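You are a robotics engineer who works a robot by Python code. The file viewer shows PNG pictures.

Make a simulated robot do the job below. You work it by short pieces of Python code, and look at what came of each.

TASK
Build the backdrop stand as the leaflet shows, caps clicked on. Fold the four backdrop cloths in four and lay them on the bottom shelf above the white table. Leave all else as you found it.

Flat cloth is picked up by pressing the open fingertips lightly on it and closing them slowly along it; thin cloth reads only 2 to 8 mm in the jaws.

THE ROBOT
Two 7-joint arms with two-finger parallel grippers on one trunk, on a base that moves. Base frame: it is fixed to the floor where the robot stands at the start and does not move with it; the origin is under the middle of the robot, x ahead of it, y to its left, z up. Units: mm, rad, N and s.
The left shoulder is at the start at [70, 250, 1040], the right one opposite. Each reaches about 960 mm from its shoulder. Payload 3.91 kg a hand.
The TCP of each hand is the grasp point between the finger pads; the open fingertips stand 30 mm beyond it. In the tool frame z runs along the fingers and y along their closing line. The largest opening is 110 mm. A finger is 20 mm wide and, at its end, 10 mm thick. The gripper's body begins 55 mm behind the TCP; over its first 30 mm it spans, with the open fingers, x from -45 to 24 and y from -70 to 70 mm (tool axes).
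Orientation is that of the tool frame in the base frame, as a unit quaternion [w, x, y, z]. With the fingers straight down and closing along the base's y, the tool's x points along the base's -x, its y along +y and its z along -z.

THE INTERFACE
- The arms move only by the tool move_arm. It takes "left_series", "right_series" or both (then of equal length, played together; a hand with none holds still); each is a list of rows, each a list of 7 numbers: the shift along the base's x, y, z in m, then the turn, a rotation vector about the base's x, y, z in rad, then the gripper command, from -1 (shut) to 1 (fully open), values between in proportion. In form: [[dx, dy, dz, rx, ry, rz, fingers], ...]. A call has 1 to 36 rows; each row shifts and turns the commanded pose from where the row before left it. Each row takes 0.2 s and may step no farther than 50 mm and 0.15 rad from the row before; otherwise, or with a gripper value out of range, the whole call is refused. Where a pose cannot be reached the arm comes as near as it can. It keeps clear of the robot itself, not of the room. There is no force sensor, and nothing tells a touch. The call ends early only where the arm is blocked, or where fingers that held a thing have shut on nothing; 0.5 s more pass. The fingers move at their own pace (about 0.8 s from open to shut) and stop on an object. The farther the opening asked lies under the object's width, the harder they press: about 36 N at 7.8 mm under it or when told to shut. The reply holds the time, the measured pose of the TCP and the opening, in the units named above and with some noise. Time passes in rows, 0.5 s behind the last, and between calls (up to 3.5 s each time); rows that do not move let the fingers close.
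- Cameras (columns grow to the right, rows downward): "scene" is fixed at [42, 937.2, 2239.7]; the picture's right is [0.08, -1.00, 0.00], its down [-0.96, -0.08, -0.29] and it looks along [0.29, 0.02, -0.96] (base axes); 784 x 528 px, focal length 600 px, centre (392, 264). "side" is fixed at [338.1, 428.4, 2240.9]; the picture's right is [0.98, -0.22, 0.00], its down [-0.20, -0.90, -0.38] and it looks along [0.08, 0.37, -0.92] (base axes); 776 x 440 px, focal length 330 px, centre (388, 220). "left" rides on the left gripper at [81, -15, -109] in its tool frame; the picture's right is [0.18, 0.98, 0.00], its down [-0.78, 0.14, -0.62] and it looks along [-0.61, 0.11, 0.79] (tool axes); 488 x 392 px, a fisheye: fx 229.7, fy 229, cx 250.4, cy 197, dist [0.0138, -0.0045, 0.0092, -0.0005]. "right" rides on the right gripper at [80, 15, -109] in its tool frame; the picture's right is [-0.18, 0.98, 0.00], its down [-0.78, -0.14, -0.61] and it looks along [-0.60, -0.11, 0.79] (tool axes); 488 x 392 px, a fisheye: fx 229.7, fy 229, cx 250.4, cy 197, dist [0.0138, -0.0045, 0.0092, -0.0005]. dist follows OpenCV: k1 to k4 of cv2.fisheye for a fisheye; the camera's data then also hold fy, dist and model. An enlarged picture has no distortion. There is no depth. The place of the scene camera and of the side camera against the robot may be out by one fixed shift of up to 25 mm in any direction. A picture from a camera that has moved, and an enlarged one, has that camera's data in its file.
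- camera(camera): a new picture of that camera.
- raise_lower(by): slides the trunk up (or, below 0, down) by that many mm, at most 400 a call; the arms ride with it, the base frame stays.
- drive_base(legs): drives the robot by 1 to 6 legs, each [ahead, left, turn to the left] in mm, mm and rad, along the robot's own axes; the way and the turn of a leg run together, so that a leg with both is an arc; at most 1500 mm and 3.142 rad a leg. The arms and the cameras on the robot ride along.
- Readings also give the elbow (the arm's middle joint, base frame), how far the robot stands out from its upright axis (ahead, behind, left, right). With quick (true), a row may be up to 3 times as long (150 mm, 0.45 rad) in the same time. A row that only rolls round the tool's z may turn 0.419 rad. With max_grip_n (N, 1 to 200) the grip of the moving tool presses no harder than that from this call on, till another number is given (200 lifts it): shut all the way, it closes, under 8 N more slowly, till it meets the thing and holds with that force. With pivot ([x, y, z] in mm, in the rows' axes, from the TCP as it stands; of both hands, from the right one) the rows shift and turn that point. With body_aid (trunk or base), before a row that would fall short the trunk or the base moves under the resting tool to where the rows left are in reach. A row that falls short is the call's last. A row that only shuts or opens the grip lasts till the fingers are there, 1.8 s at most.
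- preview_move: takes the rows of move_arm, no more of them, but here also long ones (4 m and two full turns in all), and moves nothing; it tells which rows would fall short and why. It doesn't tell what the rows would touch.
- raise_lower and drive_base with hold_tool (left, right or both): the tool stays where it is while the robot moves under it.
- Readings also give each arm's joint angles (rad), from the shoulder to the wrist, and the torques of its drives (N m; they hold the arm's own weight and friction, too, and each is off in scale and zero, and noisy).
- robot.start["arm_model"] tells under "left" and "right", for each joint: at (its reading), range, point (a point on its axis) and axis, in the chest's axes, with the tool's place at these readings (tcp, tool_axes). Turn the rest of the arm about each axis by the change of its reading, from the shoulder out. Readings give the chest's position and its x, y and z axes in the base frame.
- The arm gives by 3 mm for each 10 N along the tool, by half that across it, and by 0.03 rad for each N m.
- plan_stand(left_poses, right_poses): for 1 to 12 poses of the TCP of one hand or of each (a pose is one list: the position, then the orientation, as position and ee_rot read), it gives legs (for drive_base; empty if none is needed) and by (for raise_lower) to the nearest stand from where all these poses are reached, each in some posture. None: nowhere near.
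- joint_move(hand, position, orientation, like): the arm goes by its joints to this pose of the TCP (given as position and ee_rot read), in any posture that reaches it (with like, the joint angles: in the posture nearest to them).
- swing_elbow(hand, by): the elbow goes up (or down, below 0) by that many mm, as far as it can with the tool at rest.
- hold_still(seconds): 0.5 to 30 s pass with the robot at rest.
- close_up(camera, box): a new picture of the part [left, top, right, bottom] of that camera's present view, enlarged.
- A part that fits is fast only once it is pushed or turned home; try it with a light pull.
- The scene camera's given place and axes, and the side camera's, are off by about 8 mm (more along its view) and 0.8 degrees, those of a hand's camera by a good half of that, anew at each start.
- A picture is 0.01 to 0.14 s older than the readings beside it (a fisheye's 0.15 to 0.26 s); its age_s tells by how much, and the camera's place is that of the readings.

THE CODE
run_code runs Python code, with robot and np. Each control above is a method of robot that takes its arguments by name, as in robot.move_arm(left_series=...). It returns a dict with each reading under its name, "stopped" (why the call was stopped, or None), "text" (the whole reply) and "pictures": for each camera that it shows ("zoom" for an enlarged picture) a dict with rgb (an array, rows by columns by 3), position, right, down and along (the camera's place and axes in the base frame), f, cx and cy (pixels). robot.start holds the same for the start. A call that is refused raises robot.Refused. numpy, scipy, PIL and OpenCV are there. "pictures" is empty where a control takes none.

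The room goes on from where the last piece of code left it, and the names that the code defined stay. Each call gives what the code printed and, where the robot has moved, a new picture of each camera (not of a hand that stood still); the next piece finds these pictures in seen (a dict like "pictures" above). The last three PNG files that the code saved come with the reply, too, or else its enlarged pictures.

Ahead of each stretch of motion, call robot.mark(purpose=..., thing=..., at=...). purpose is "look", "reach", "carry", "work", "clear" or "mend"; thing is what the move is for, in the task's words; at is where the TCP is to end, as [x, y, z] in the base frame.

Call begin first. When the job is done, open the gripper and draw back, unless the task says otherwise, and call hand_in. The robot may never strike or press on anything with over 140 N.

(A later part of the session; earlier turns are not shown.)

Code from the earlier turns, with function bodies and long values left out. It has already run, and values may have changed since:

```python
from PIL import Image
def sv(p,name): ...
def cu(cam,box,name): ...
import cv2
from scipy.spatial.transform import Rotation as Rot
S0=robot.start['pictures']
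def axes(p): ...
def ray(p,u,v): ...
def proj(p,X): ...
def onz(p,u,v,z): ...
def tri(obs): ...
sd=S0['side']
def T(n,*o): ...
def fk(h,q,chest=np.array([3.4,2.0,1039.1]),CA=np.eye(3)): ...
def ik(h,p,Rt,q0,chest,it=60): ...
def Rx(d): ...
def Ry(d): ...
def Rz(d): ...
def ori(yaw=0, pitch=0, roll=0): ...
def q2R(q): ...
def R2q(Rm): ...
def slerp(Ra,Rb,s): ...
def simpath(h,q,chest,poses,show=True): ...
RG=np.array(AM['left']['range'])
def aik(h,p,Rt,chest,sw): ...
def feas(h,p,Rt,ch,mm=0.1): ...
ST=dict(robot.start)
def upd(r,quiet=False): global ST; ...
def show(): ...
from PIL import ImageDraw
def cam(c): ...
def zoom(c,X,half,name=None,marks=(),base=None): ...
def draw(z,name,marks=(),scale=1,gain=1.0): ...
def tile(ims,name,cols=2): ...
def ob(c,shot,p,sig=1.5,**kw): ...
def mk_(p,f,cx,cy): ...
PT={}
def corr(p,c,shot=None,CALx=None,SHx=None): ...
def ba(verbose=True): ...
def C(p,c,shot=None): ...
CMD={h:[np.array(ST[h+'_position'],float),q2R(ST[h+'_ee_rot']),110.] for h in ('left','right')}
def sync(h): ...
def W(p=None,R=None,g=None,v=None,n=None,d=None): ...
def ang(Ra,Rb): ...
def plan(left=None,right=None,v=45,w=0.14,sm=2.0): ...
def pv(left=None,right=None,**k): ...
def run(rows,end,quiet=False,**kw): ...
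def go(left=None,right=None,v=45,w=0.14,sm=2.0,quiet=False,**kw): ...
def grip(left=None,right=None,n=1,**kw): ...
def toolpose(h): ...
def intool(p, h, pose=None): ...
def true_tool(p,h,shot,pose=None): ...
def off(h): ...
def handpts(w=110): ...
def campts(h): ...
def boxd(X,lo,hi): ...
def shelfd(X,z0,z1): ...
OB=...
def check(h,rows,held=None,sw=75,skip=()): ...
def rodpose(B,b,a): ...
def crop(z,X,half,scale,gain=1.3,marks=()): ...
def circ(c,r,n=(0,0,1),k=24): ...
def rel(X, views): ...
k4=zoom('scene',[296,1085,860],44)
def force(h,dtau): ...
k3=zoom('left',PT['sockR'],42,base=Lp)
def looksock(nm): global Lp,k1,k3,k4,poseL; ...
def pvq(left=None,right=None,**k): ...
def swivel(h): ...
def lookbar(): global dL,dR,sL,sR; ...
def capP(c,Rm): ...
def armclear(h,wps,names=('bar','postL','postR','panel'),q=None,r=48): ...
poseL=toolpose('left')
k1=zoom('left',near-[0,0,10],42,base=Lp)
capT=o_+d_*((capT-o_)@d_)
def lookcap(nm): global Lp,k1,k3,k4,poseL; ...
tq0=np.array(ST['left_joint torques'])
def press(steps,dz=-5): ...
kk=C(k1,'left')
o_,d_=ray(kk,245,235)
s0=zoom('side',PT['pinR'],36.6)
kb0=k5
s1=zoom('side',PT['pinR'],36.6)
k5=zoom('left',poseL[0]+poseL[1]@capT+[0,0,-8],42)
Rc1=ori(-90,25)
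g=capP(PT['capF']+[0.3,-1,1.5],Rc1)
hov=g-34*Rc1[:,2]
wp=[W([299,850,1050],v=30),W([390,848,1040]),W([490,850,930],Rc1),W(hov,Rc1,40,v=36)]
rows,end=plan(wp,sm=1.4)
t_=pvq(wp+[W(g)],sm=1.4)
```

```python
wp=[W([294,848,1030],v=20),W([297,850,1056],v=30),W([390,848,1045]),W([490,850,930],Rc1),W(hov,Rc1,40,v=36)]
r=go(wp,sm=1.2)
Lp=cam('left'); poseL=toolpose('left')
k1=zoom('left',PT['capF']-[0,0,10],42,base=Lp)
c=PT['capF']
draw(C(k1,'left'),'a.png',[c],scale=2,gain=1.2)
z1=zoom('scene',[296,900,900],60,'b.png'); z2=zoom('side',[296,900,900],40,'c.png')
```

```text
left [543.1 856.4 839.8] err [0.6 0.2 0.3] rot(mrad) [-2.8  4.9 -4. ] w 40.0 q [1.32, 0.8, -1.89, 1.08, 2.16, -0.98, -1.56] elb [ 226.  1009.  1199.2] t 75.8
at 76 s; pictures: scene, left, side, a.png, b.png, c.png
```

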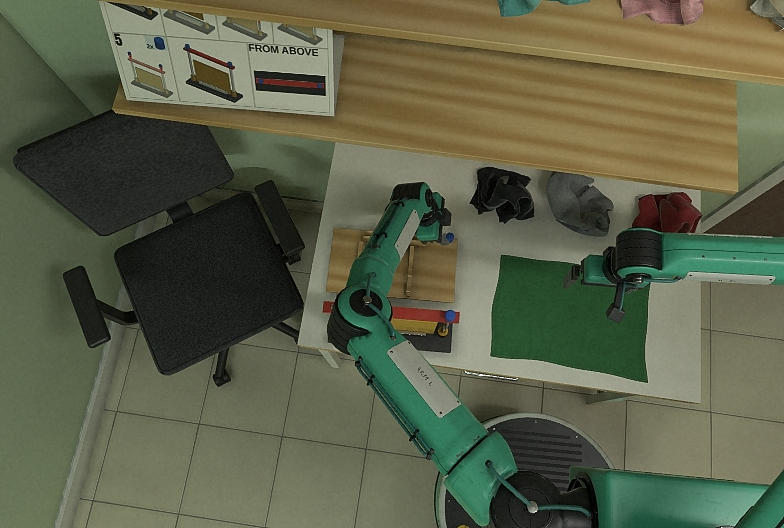

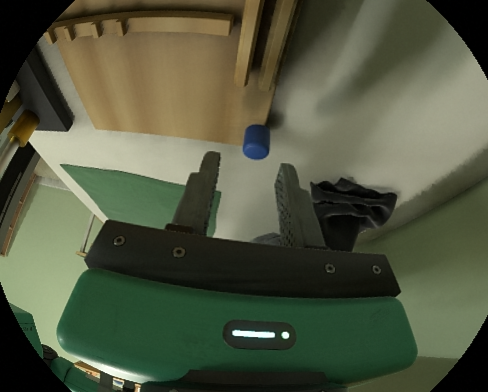

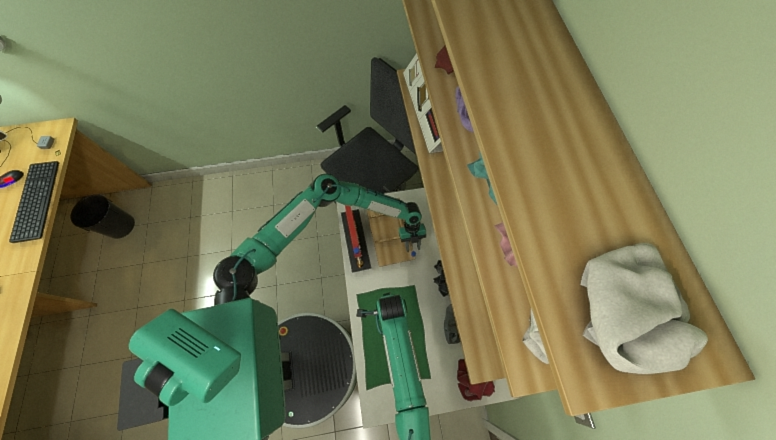

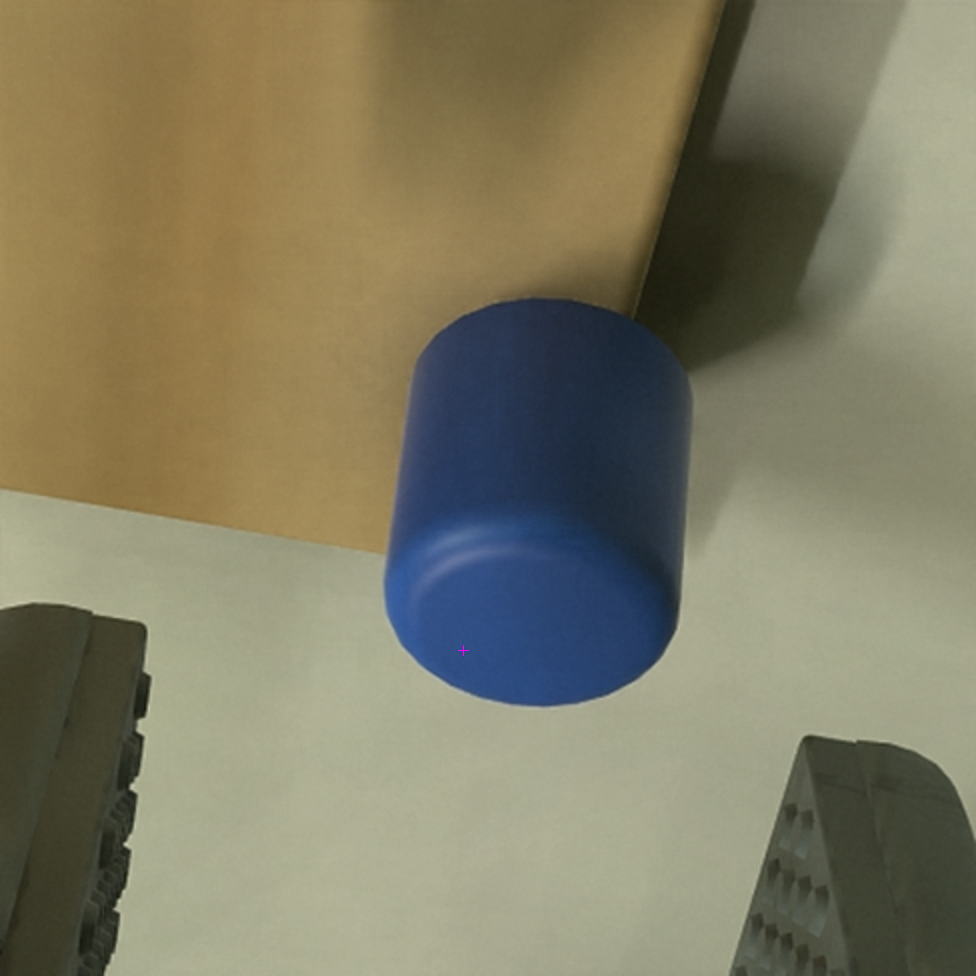

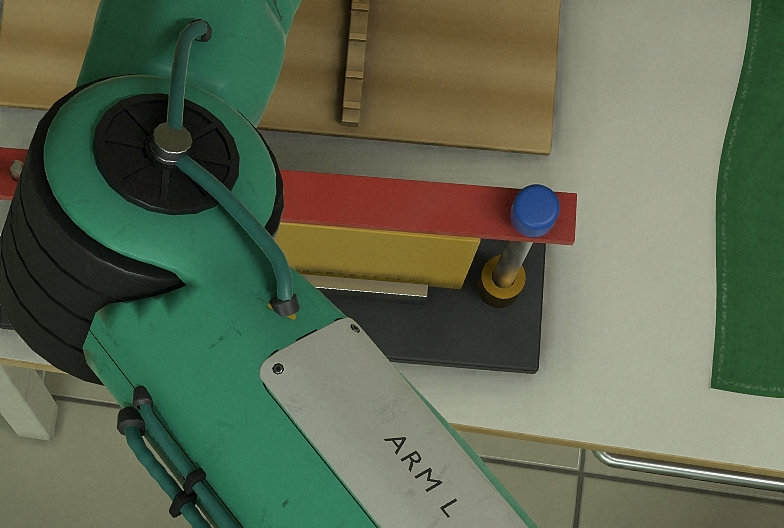

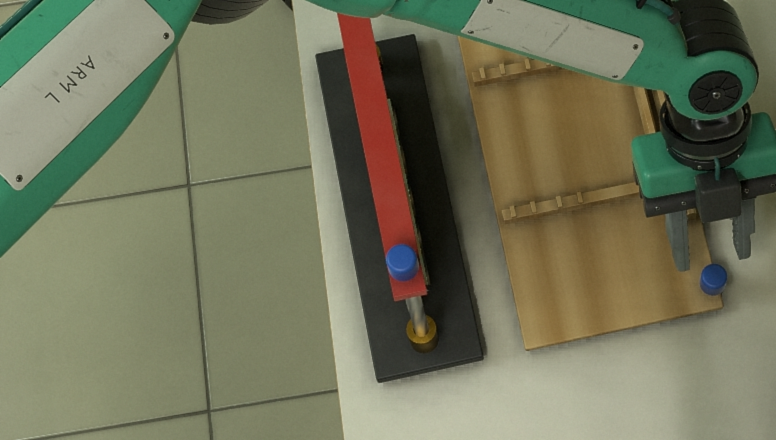

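```python
kk=C(k1,'left'); o_,d_=ray(kk,265,313.5)
near=o_+d_*((PT['capF']-o_)@d_); print(near,np.ptp(proj(kk,circ(near-[0,0,2.5],11,k=72))[:,0]))
print('R cap top',tri([(C(z1,'scene'),535.5,206),(C(z2,'side'),401,258.5)]),PT['pinR'])
print('pinL',onz(C(z1,'scene'),16,165,PT['pinL'][2]),PT['pinL'])
g=capP(near,Rc1)+0.5*Rc1[:,1]+[0,0,0.5]
print(g)
r=go([W(g+off('left')*0.5+[0,8,18],Rc1,36,v=16),W(g+off('left')*0.5,Rc1,33,v=14)],sm=1.0)
r=grip(left=0)
Lp=cam('left'); poseL=toolpose('left')
k1=zoom('left',near-[0,0,10],42,base=Lp); draw(k1,'a.png',scale=2,gain=1.3)
```

```text
[546.6 835.4 790.6] 151.59016428080636
R cap top (array([297.3, 837.5, 996.8]), [0.3, 0.3]) [296.7 836.8 991.1]
pinL [ 296.3 1086.5  992.8] [ 295.5 1086.5  992.8]
[547.1 844.7 806.1]
left [547.3 845.  806.7] err [0.5 0.4 0.8] rot(mrad) [ 1.6  0.5 -4.4] w 33.0 q [1.28, 0.74, -1.91, 1.01, 2.19, -0.94, -1.59] elb [ 237.   991.1 1180. ] t 77.0
left [546.8 844.5 806.4] err [ 0.  -0.1  0.5] rot(mrad) [ 1.6  0.5 -4.4] w 21.0 q [1.28, 0.74, -1.91, 1.02, 2.19, -0.94, -1.59] elb [ 237.   991.1 1180. ] t 77.8
at 78 s; pictures: scene, left, side, a.png
```

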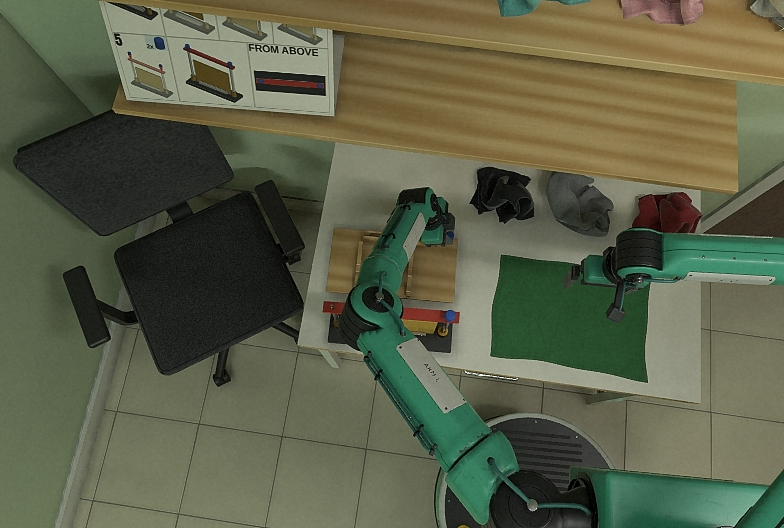

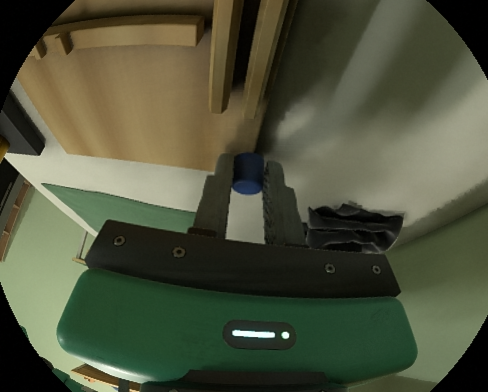

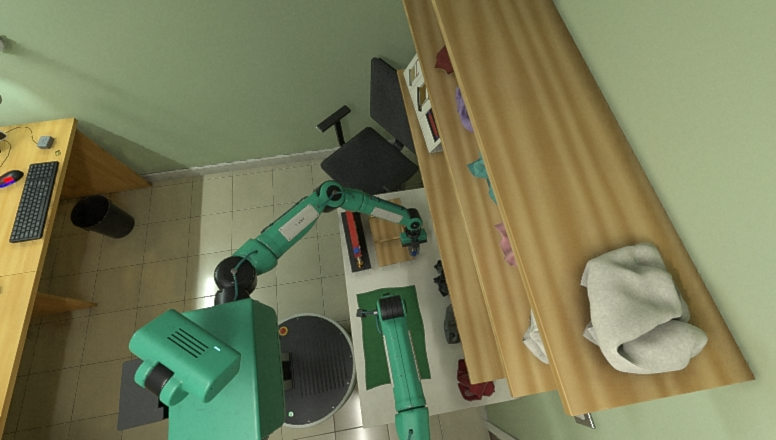

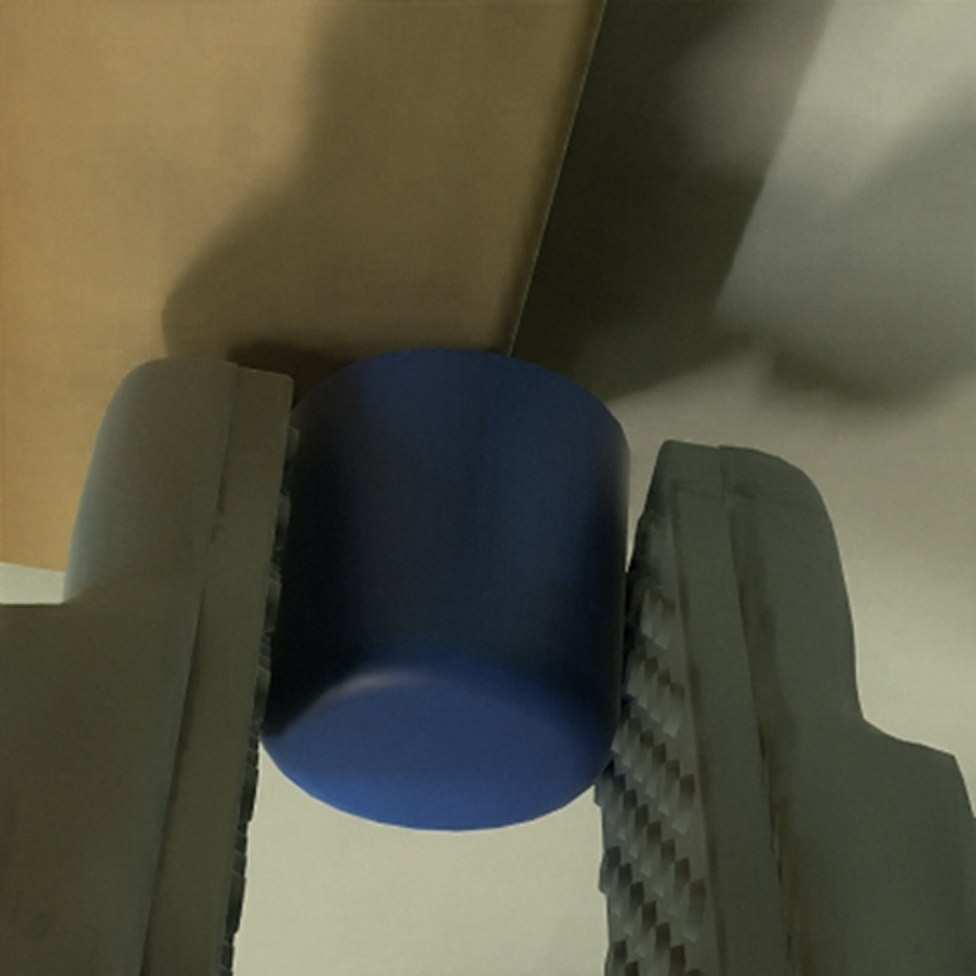

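```python
kt=intool(k1,'left',poseL); o_,d_=ray(kt,219,374)
capAx=poseL[1].T@np.array([0,0,1.])
ss=np.arange(140,165,.5); ww=[np.ptp(proj(kt,circ(o_+d_*s-2.5*capAx,11,capAx,72))[:,0]) for s in ss]
capT=o_+d_*ss[np.argmin(np.abs(np.array(ww)-180))]; print(capT)
Rc2=CMD['left'][1]
tgt=PT['pinL']+[0.6,0,34]-poseL[1]@capT
wp=[W(d=[-2,0,30],v=22),W([470,930,945]),W([375,1050,1052]),W(tgt+[0,0,12],v=38),W(tgt,v=12)]
cappts=np.r_[circ(capT,11,capAx,8),circ(capT-22*capAx,11,capAx,8)]
rows,end=plan(wp,sm=1.4); check('left',rows,cappts,sw=100); t_=pvq(wp,sm=1.4); print(t_,tgt); armclear('left',wp)
if t_.startswith('every'):
    robot.mark(purpose='carry',thing='second cap',at=[296,1098,1012])
    r=run(rows,end); lookcap('pinL')
```

```text
[-7.6 -0.5 18.7]
left 14 rows {('hand', 'tray'): (6.8, 0), ('hand', 'table'): (14.8, 0), ('hand', 'holder'): (35.7, 0), ('held', 'tray'): (1.2, 0), ('held', 'table'): (9.2, 0), ('held', 'holder'): (39.2, 2), ('hand', 'postL'): (13.0, 13), ('held', 'postL'): (7.0, 13), ('held', 'bar'): (24.8, 13), ('hand', 'bar'): (30.4, 13)}
every row is in reach [ 296.7 1101.3 1040.5]
   [544.8 844.6 835.9] clear 82 shelf 90 err 0.000 [1.32, 0.77, -1.92, 1.07, 2.18, -0.96, -1.55] [ 234.9 1000.6 1196.7]
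   [470. 930. 945.] clear 104 shelf 69 err 0.000 [1.53, 1.12, -1.95, 1.41, 2.1, -1.09, -1.5] [ 137.7 1086.  1262.5]
   [ 375. 1050. 1052.] clear 137 shelf 93 err 0.000 [1.74, 1.46, -1.9, 1.52, 2.04, -1.41, -1.59] [   8.8 1130.  1280.8]
   [ 296.7 1101.3 1052.5] clear 189 shelf 201 err 0.000 [1.76, 1.66, -1.88, 1.58, 1.99, -1.5, -1.69] [ -68.4 1134.6 1267.4]
   [ 296.7 1101.3 1040.5] clear 185 shelf 268 err 0.000 [1.75, 1.65, -1.9, 1.58, 1.99, -1.47, -1.7] [ -66.8 1134.7 1267.5]
left [ 297.6 1101.9 1041.7] err [0.9 0.6 1.2] rot(mrad) [ 4.4 -0.1 -7.2] w 21.0 q [1.69, 1.66, -1.82, 1.59, 1.99, -1.48, -1.69] elb [ -70.9 1135.  1266. ] t 80.8
at 81 s; pictures: scene, left, side, a.png, b.png
```

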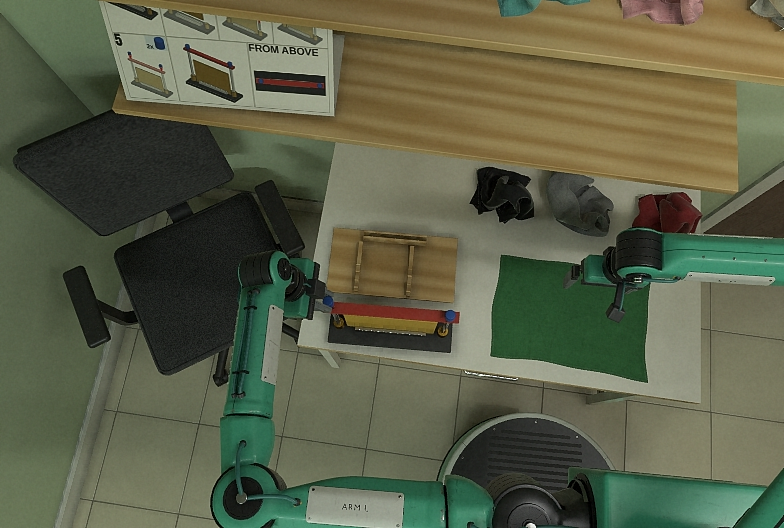

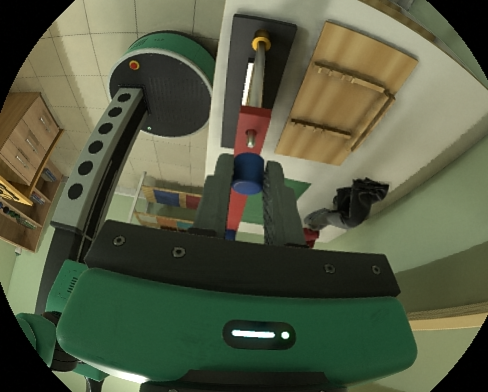

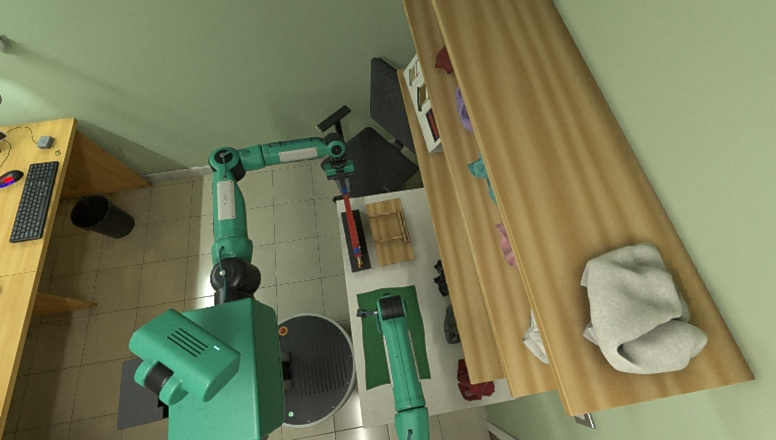

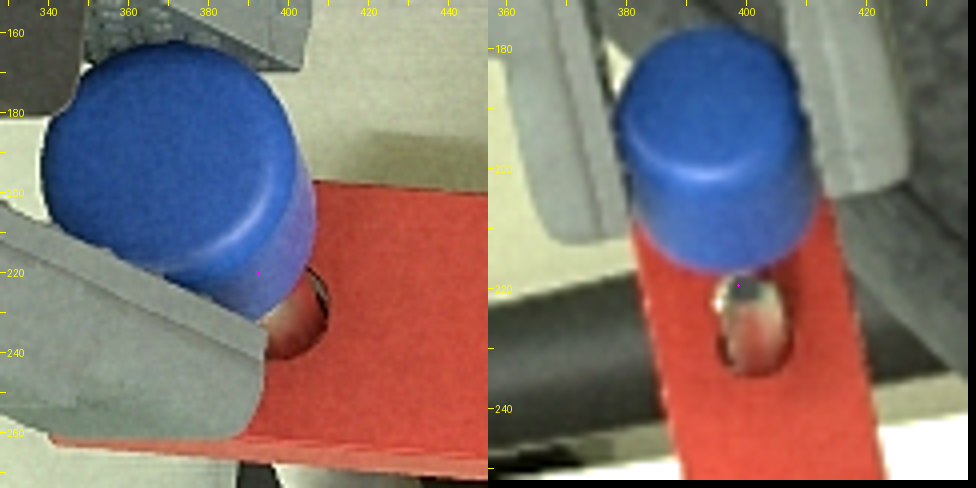

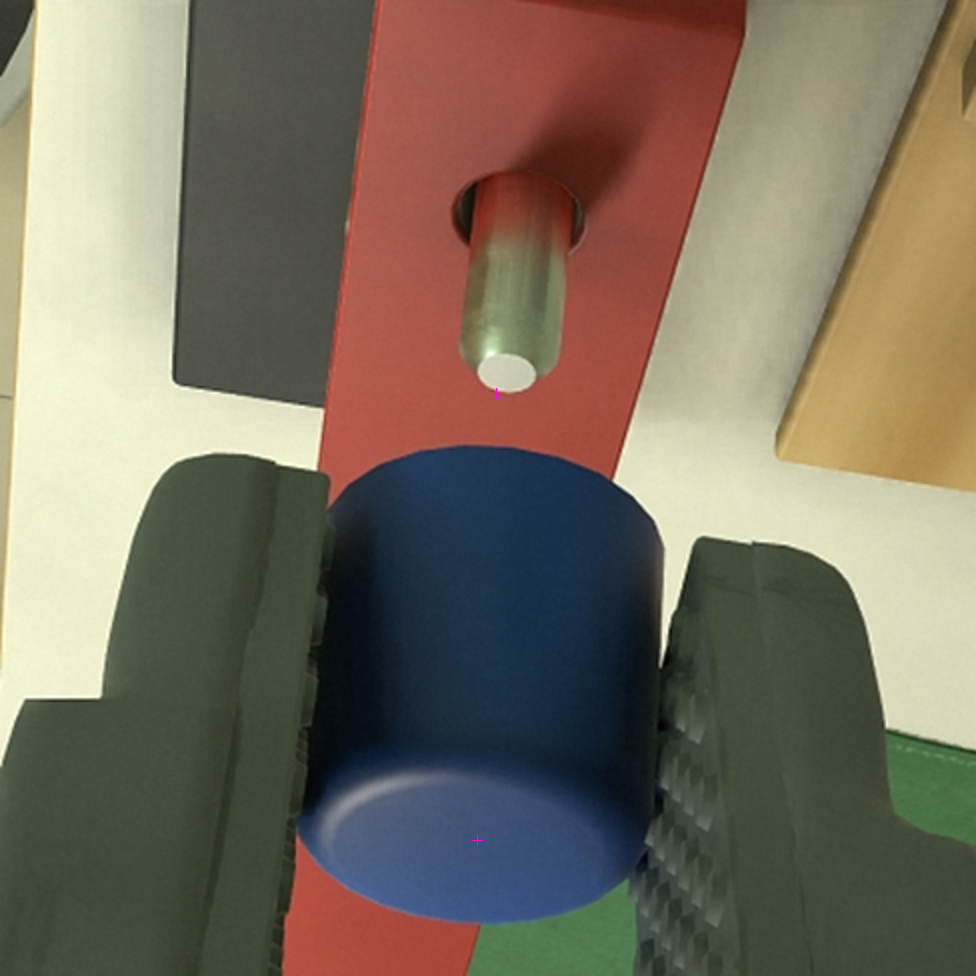

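```python
dT,res=rel(PT['pinL'],[(C(k1,'left'),(253.5,186.5),(236.5,421.5)),(C(k3,'side'),(399.3,219.8),(394,189.3)),(C(k4,'scene'),(393,220),(369.5,192.5))]); print('top',dT,res)
dB,res=rel(PT['pinL'],[(C(k1,'left'),(253.5,186.5),(247.5,270.5)),(C(k3,'side'),(399.3,219.8),(396.3,203.7))]); print('bottom',dB,res)
```

```text
top [ 0.9  4.1 38.5] [0.6, 0.8, 0.5]
bottom [ 0.3  4.  16.8] [0.3, 0.3]
at 81 s; pictures: none, as the robot has not moved
```

```python
robot.mark(purpose='work',thing='second cap',at=[297,1098,1012])
tq0=np.array(ST['left_joint torques']); z0=ST['left_position'][2]
r=go([W(d=[-0.5,-3.8,-9],v=8),W(d=[0,0,-22],v=5)],sm=0.6)
print('down',z0-ST['left_position'][2],force('left',np.array(ST['left_joint torques'])-tq0))
def captop():
    p=zoom('left',toolpose('left')[0]+toolpose('left')[1]@capT+[0,0,-8],42); return draw(p,None,gain=1.5)
ims=[captop()]
if z0-ST['left_position'][2]>22:
    press(1,-4); ims.append(captop()); press(1,-3.5); ims.append(captop())
tile(ims,'c.png',3)
lookcap('pinL')
```

```text
left [ 297.1 1097.4 1013.6] err [ 0.9 -0.1  4.1] rot(mrad) [ 1.6 -5.1 -3.2] w 21.0 q [1.64, 1.65, -1.86, 1.59, 2.0, -1.4, -1.72] elb [ -66.9 1135.  1266. ] t 82.5
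down 28.100000000000023 [ 1.2 -1.1  4.9]
z [ 297.2 1098.4 1012.2] lag 6.7 F [ 4.3 -1.   7.9] w 21.0
z [ 297.5 1098.  1012.2] lag 10.2 F [ 1.7 -1.  18.9] w 20.9
at 84 s; pictures: scene, left, side, c.png, a.png, b.png
```

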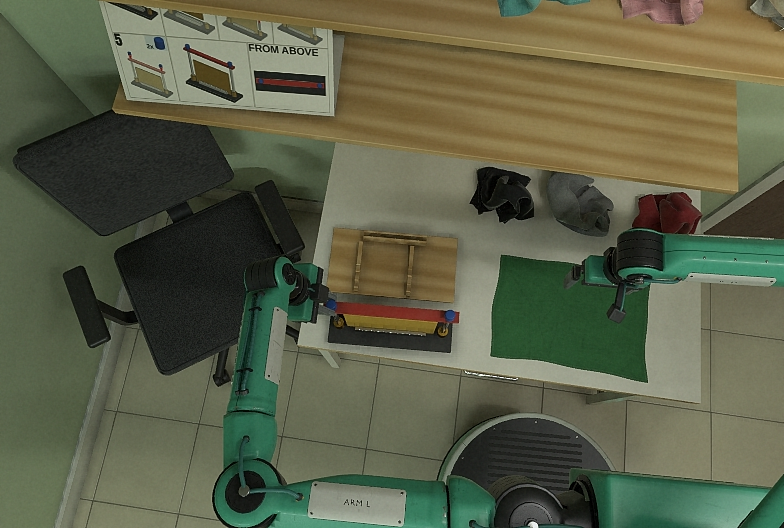

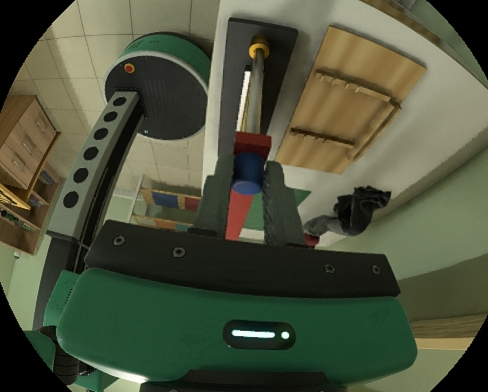

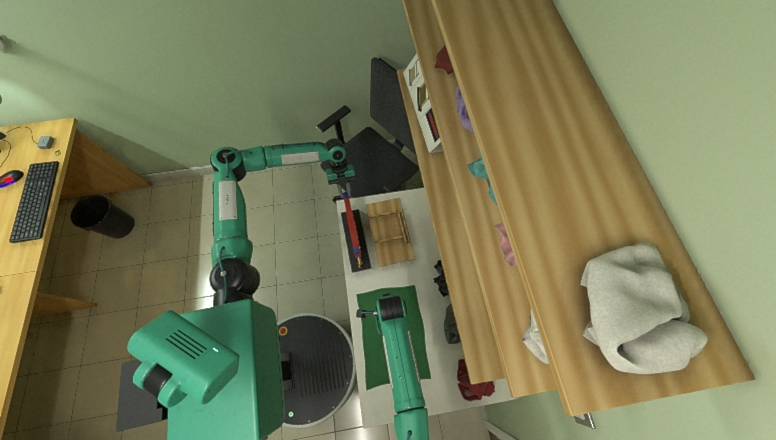

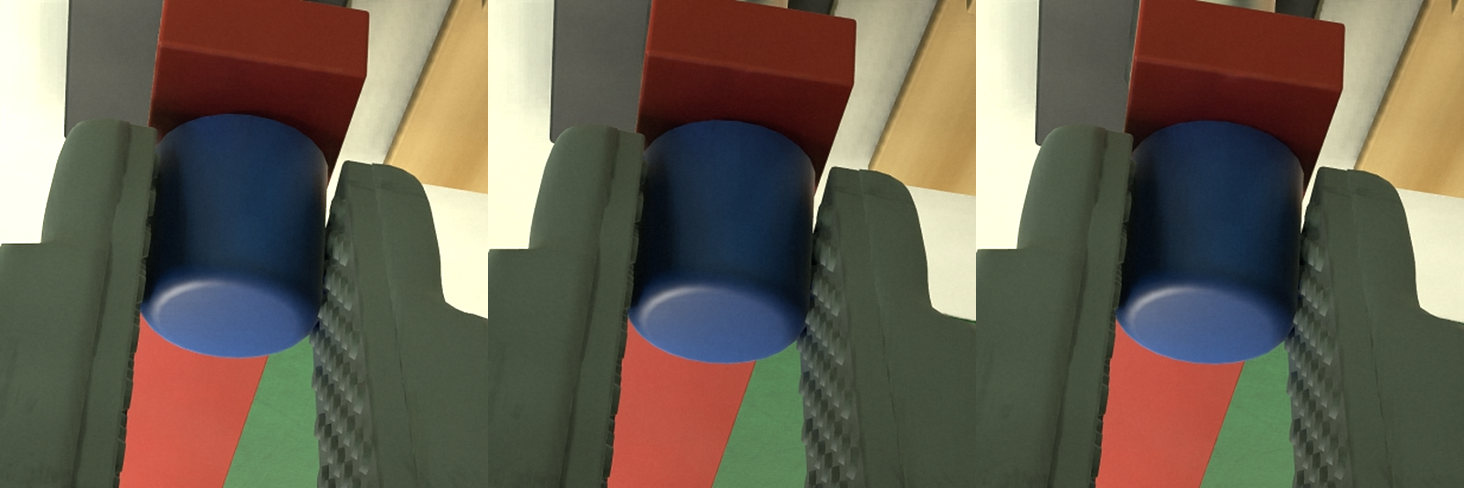

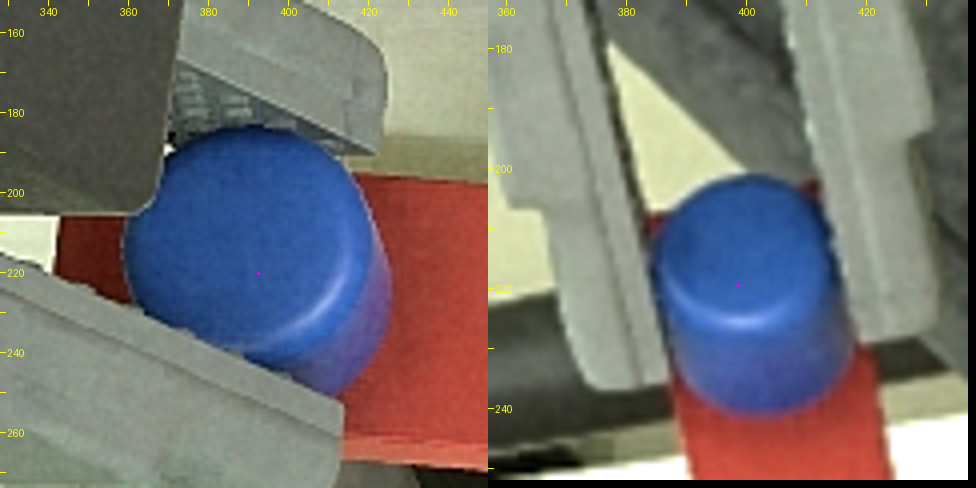

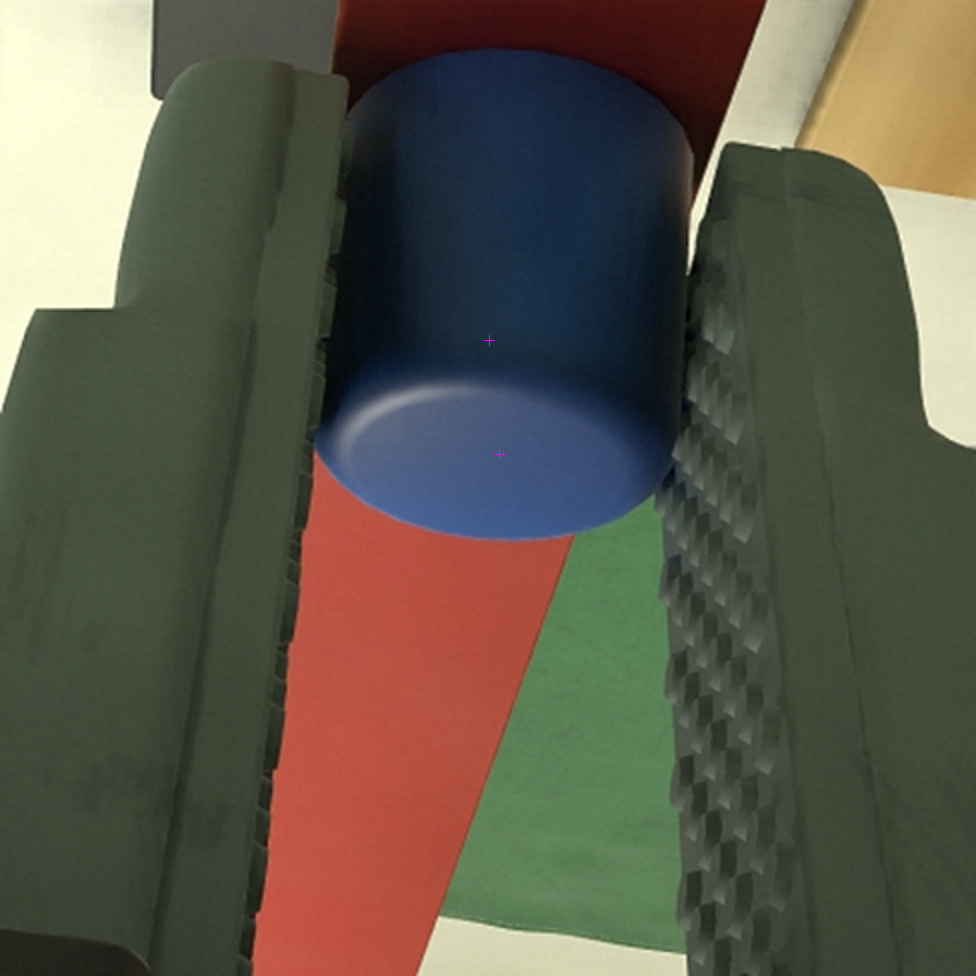

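```python
s0=zoom('side',PT['pinL'],36.6); i0=captop()
r=go([W(p=[CMD['left'][0][0],CMD['left'][0][1],1017],v=6)],sm=0.5)
print(force('left',np.array(ST['left_joint torques'])-tq0))
s1=zoom('side',PT['pinL'],36.6)
tile([crop(C(s0,'side'),PT['pinL']-[0,0,20],80,3,1.5),crop(C(s1,'side'),PT['pinL']-[0,0,20],80,3,1.5),i0,captop()],'a.png')
```

```text
left [ 296.4 1097.7 1017.4] err [0.2 0.2 0.4] rot(mrad) [ 4.4 -8.4 -5.4] w 20.9 q [1.64, 1.66, -1.84, 1.6, 2.0, -1.41, -1.71] elb [ -68.8 1135.  1265.9] t 85.0
[ 3.4 -1.1 -3.2]
at 85 s; pictures: scene, left, side, a.png
```

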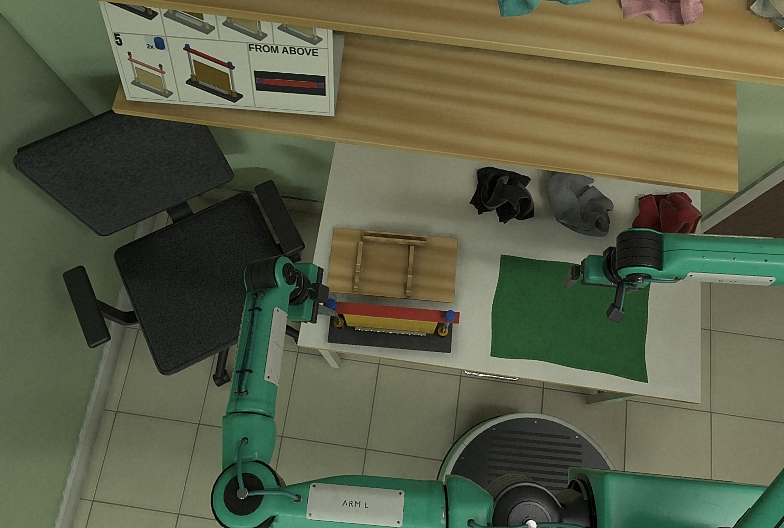

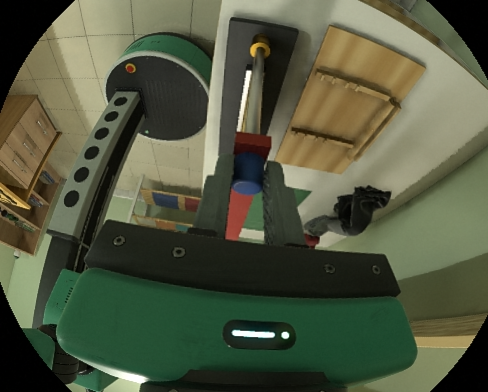

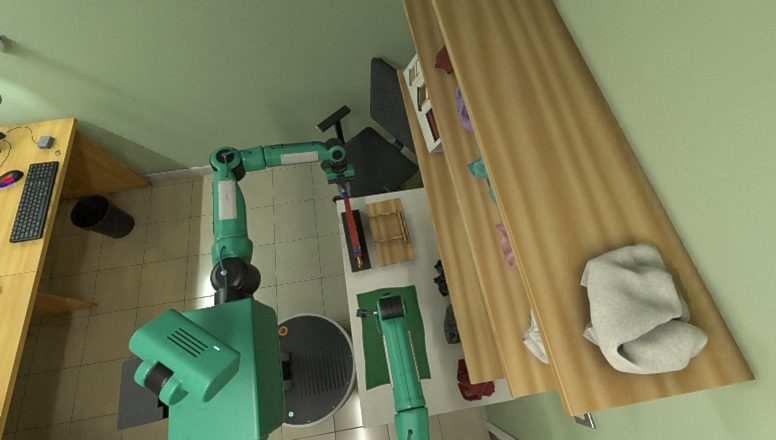

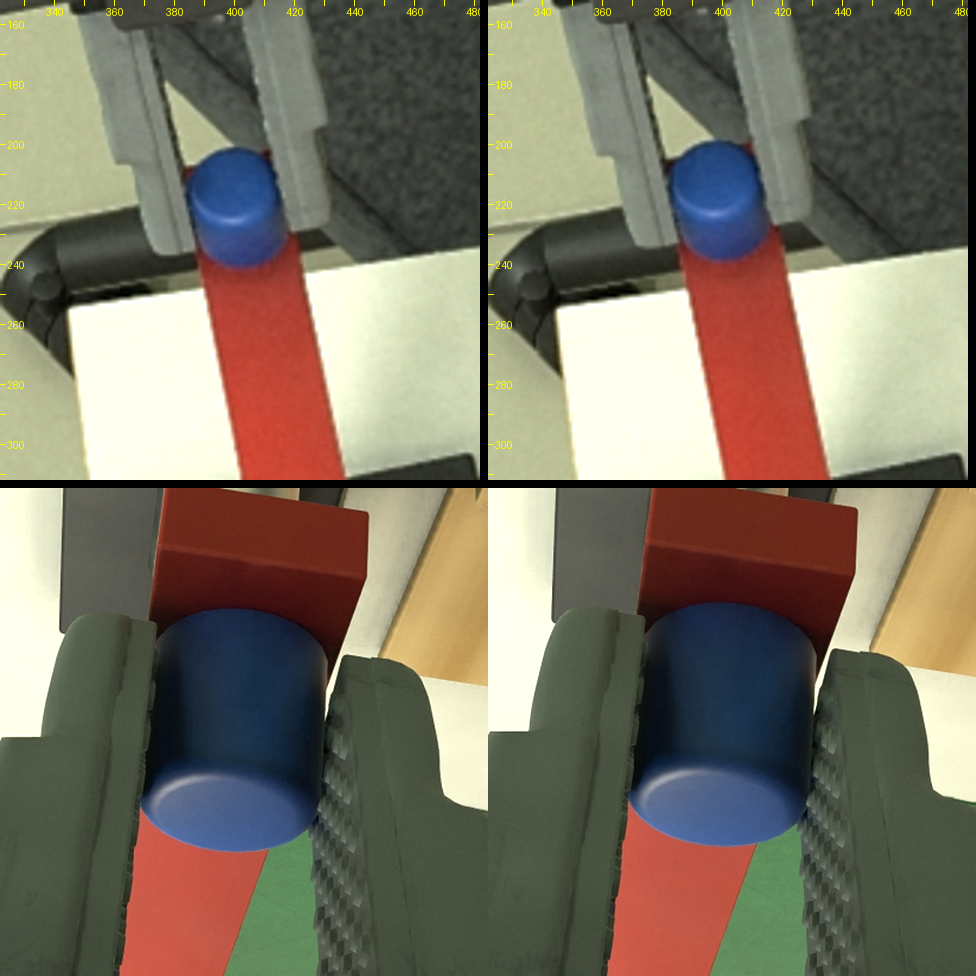

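```python
r=go([W(p=[CMD['left'][0][0],CMD['left'][0][1],1009.5],v=6)],sm=0.4)
robot.mark(purpose='clear',thing='second cap',at=[296,1100,1060])
r=grip(left=46,quiet=True)
OB['postL']=([285,1075,783],[308,1098,1000])
zR0=C(mk_(S0['right'],205.8,46.5,441.2),'right','R0')
print('table back right',onz(zR0,108,455,765), 'back edge',onz(zR0,480,425,765))
zl=cu('scene',[290,10,400,130],'a.png')
zs=zoom('side',[680,1100,1160],37,'b.png')
zr=cu('scene',[640,40,784,220],'c.png')
```

```text
left [ 296.7 1097.5 1012.5] err [ 0.5 -0.   3. ] rot(mrad) [ 3.  -7.1 -5.7] w 20.9 q [1.63, 1.65, -1.84, 1.59, 2.0, -1.39, -1.72] elb [ -66.9 1135.  1266.9] t 85.7
table back right [809.9 177.9 765. ] back edge [ 867.2 1052.8  765. ]
at 86 s; pictures: scene, left, side, a.png, b.png, c.png
```

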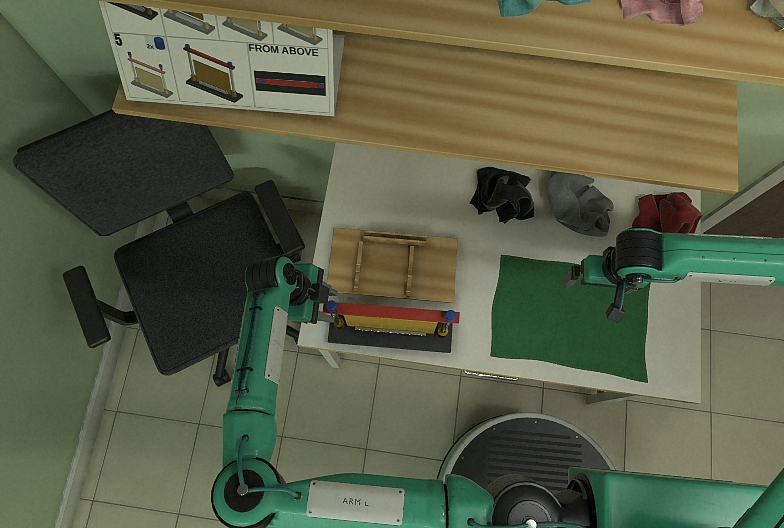

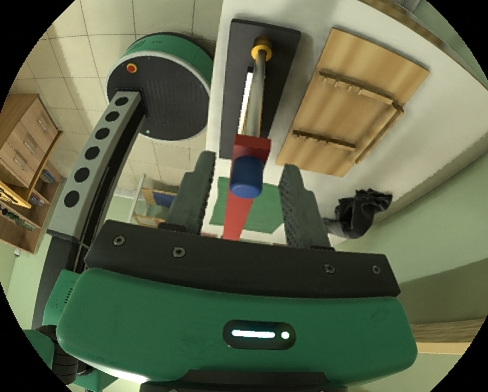

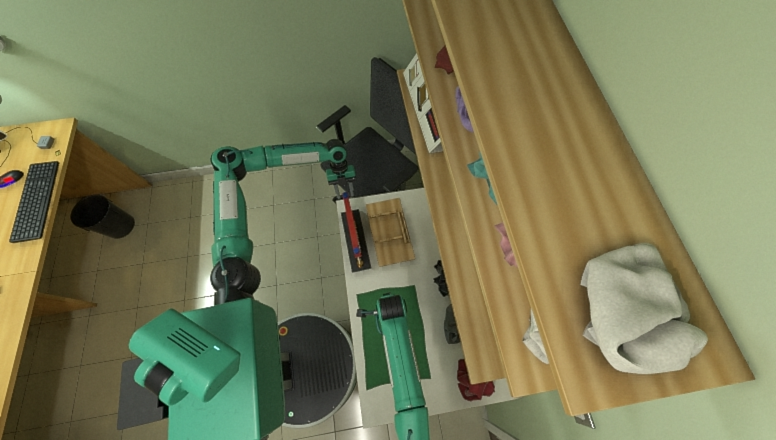

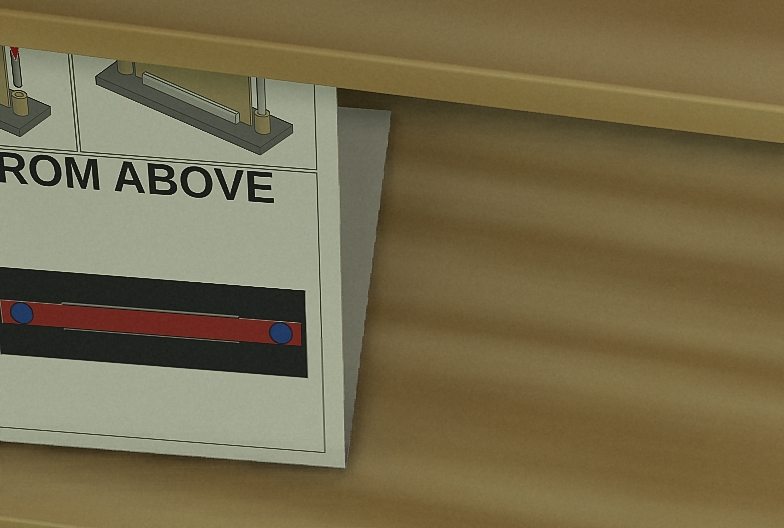

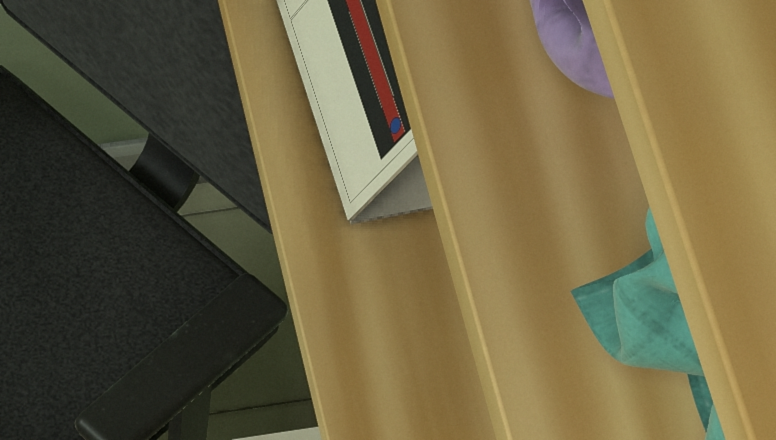

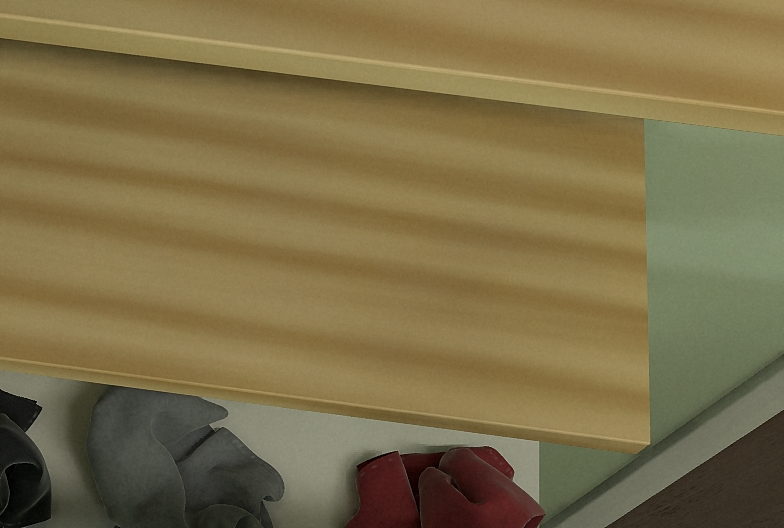

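```python
X,e=tri([(C(zl,'scene'),346,467),(C(zs,'side'),350,220)]); print('leaflet foot',X,e)
X1,e=tri([(C(z1s,'side'),205,263),(C(zr,'scene'),651,444)]) if 'z1s' in globals() else (None,None)
ZS=X[2]
print('leaflet back',onz(C(zl,'scene'),391,110,ZS))
print('shelf corner',onz(C(zr,'scene'),651,444,ZS),'right edge back',onz(C(zr,'scene'),645,119,ZS),'front edge',onz(C(zr,'scene'),0,360,ZS),onz(C(zs,'side'),325,440,ZS),onz(C(zs,'side'),226,0,ZS))
o_,d_=ray(C(sd,'side'),575,415); A_=o_+d_*(560-o_[0])/d_[0]; print('top shelf front',A_,'back',onz(C(sd,'side'),755,379,A_[2]))
o_,d_=ray(C(sd,'side'),549,370+22); 
o_,d_=ray(C(zr,'scene'),645,119); print('shelf2 underside front',o_+d_*(570-o_[0])/d_[0])
ZT=766.
def ortho(p,z,x0,x1,y0,y1,s=1.5):
    # top view: up = +x, left = +y
    xs=np.arange(x1,x0,-1/s); ys=np.arange(y1,y0,-1/s); Y,Xx=np.meshgrid(ys,xs)
    uv=proj(p,np.stack([Xx.ravel(),Y.ravel(),np.full(Xx.size,z)],1)).astype(np.float32)
    return cv2.remap(np.asarray(p['rgb']).astype(np.uint8),uv[:,0].reshape(Xx.shape)-0.5,uv[:,1].reshape(Xx.shape)-0.5,cv2.INTER_CUBIC)
def topview(c,x0,x1,y0,y1,z=None,s=1.5,gain=1.3,gamma=1.0,step=50,marks=(),pic=None):
    z=ZT if z is None else z
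    if pic is None:
        b=C(S0[c],c); uv=proj(b,[[x,y,z] for x in(x0,x1) for y in(y0,y1)]); H,W_=S0[c]['rgb'].shape[:2]
        box=[max(0,int(uv[:,0].min())-3),max(0,int(uv[:,1].min())-3),min(W_,int(uv[:,0].max())+3),min(H,int(uv[:,1].max())+3)]
        pic=C(robot.close_up(camera=c,box=box)['pictures']['zoom'],c)
    a=ortho(pic,z,x0,x1,y0,y1,s).astype(float)/255
    im=Image.fromarray((np.clip(a**gamma*gain,0,1)*255).astype(np.uint8)); d=ImageDraw.Draw(im)
    for x in range(int(np.ceil(x0/step)*step),int(x1)+1,step):
        d.text((2,(x1-x)*s-5),str(x),fill=(255,0,0))
        for y in range(int(np.ceil(y0/step)*step),int(y1)+1,step):
            u,v=(y1-y)*s,(x1-x)*s; d.line([u-2,v,u+2,v],fill=(255,255,0)); d.line([u,v-2,u,v+2],fill=(255,255,0))
    for y in range(int(np.ceil(y0/step)*step),int(y1)+1,step): d.text(((y1-y)*s-8,2),str(y),fill=(255,0,0))
    for m in marks:
        u,v=(y1-m[1])*s,(x1-m[0])*s; d.ellipse([u-3,v-3,u+3,v+3],outline=(255,0,255))
    im.pic=pic; im.xy=lambda u,v:np.array([x1-v/s,y1-u/s]); return im
topview('scene',180,800,150,830,pic=C(s1_ if 's1_' in globals() else cu('scene',[440,130,720,410],'a.png'),'scene')).save('a.png')
```

```text
leaflet foot [ 647.6 1106.9 1156.6] [0.9, 0.9]
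leaflet back [ 838.  1107.1 1156.6]
shelf corner [ 555.1  311.2 1156.6] right edge back [ 802.2  297.2 1156.6] front edge [ 577.2  740.  1156.6] [ 590.7  955.9 1156.6] [ 612.9 1297.8 1156.6]
top shelf front [ 560.   309.3 1729.1] back [ 819.7  295.5 1729.1]
shelf2 underside front [ 570.   492.6 1480.7]
at 86 s; pictures: a.png
```

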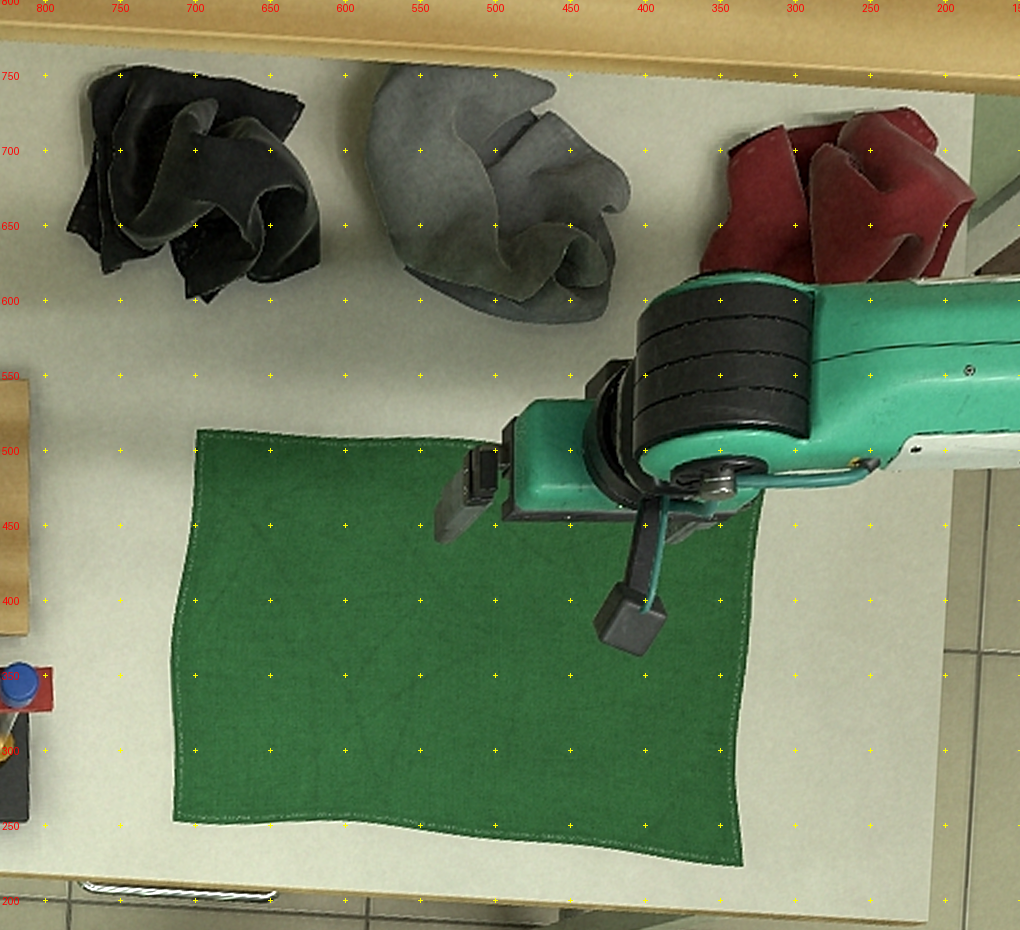

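```python
OB={'panel':([293,856,780],[300,1066,921]),'base':([250,811,765],[341,1112,781]),'postR':([285,825,780],[308,848,1000]),'postL':([285,1075,780],[308,1098,1000]),'bar':([284,816,966],[309,1107,980]),'tray':([378,810,764],[550,1130,798]),'table':([190,160,700],[850,1185,760])}
def sim(left=None,right=None,verbose=True,**k):
    # predicted arm postures along a planned move: clearances to the room and between the arms
    rows,end=plan(left,right,**k); ch=np.array(ST['chest position']); n=len(next(iter(rows.values())))
    S={h:[CMD[h][0].copy(),CMD[h][1].copy(),np.array(ST[h+'_joint angles']),CMD[h][2]] for h in('left','right')}; best={}; merr=0; mlim=(9,)
    def note(k_,d,i):
        if d<best.get(k_,(35,))[0]: best[k_]=(round(float(d)),i)
    for i in range(n):
        G={}
        for h in S:
            s=S[h]
            if h in rows:
                x=rows[h][i]; s[0]=s[0]+np.array(x[:3])*1000; s[1]=Rot.from_rotvec(x[3:6]).as_matrix()@s[1]; s[3]=(x[6]+1)*55
            s[2],e,pts=ik(h,s[0],s[1],s[2],ch); merr=max(merr,e)
            m=np.minimum(s[2]-RG[:,0],RG[:,1]-s[2])
            if m.min()<mlim[0]: mlim=(round(float(m.min()),2),h,int(m.argmin())+1,i)
            hp=np.r_[handpts(s[3]),campts(h)]@s[1].T+s[0]; arm=np.r_[np.linspace(pts[3],pts[5],12),np.linspace(pts[2],pts[3],6)]; G[h]=(hp,arm,pts[3])
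            if h in rows:
                for nm,X,r_ in (('hand',hp,0),('arm',arm,50)):
                    for o,b in OB.items(): note((h[0],nm,o),boxd(X,*b)-r_,i)
                    note((h[0],nm,'shelf1'),shelfd(X,1139,1157)-r_,i); note((h[0],nm,'shelf2'),shelfd(X,1472,1497)-r_,i)
                    note((h[0],nm,'wall'),(815+0.058*(X[:,1]-295)-X[:,0]).min()-r_,i)
        from scipy.spatial.distance import cdist
        a,b=G['left'],G['right']
        note('hand-hand',cdist(a[0],b[0]).min(),i); note('arm-hand',min(cdist(a[1],b[0]).min(),cdist(a[0],b[1]).min())-50,i); note('arm-arm',cdist(a[1],b[1]).min()-100,i)
    t_=robot.preview_move(**{h+'_series':x[:36] for h,x in rows.items()})['text']
    if verbose:
        print(n,'rows; ik err %.3f'%merr,'limit',mlim,best); print('  ',t_)
        for h in rows: print('  ',h,np.round(S[h][2],2).tolist(),G[h][2])
    return rows,end,t_.startswith('every')
Rg=ori(-4)
pL=np.array([263,523.5,ZT+30]); pR=np.array([489,509,ZT+30])
wl=[W([297,1100,1058],v=30),W([330,950,1068],ori(-68,18)),W([320,740,1050],ori(-35,8)),W([272,570,930],ori(-10,0)),W(pL+[0,0,22],Rg,42)]
wr=[W(),W([400,545,1060],g=90),W([450,525,1000],g=70),W([482,512,900],Rg,50),W(pR+[0,0,22],Rg,42)]
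rows,end,ok=sim(wl,wr,sm=1.6)
```

```text
19 rows; ik err 0.000 limit (0.22, 'left', 4, 11) {('l', 'hand', 'postL'): (11, 0), ('l', 'hand', 'bar'): (14, 0), ('l', 'hand', 'postR'): (30, 7), ('l', 'hand', 'table'): (28, 18), ('r', 'hand', 'table'): (28, 18)}
   every row is in reach
   left [1.2, 0.39, -1.94, 1.95, 1.04, -1.26, 1.64] [ 293.5  871.6 1131.2]
   right [1.34, 0.09, -1.96, 1.17, -1.64, 1.11, -1.93] [ 332.2  216.6 1173.2]
at 86 s; pictures: scene, side
```

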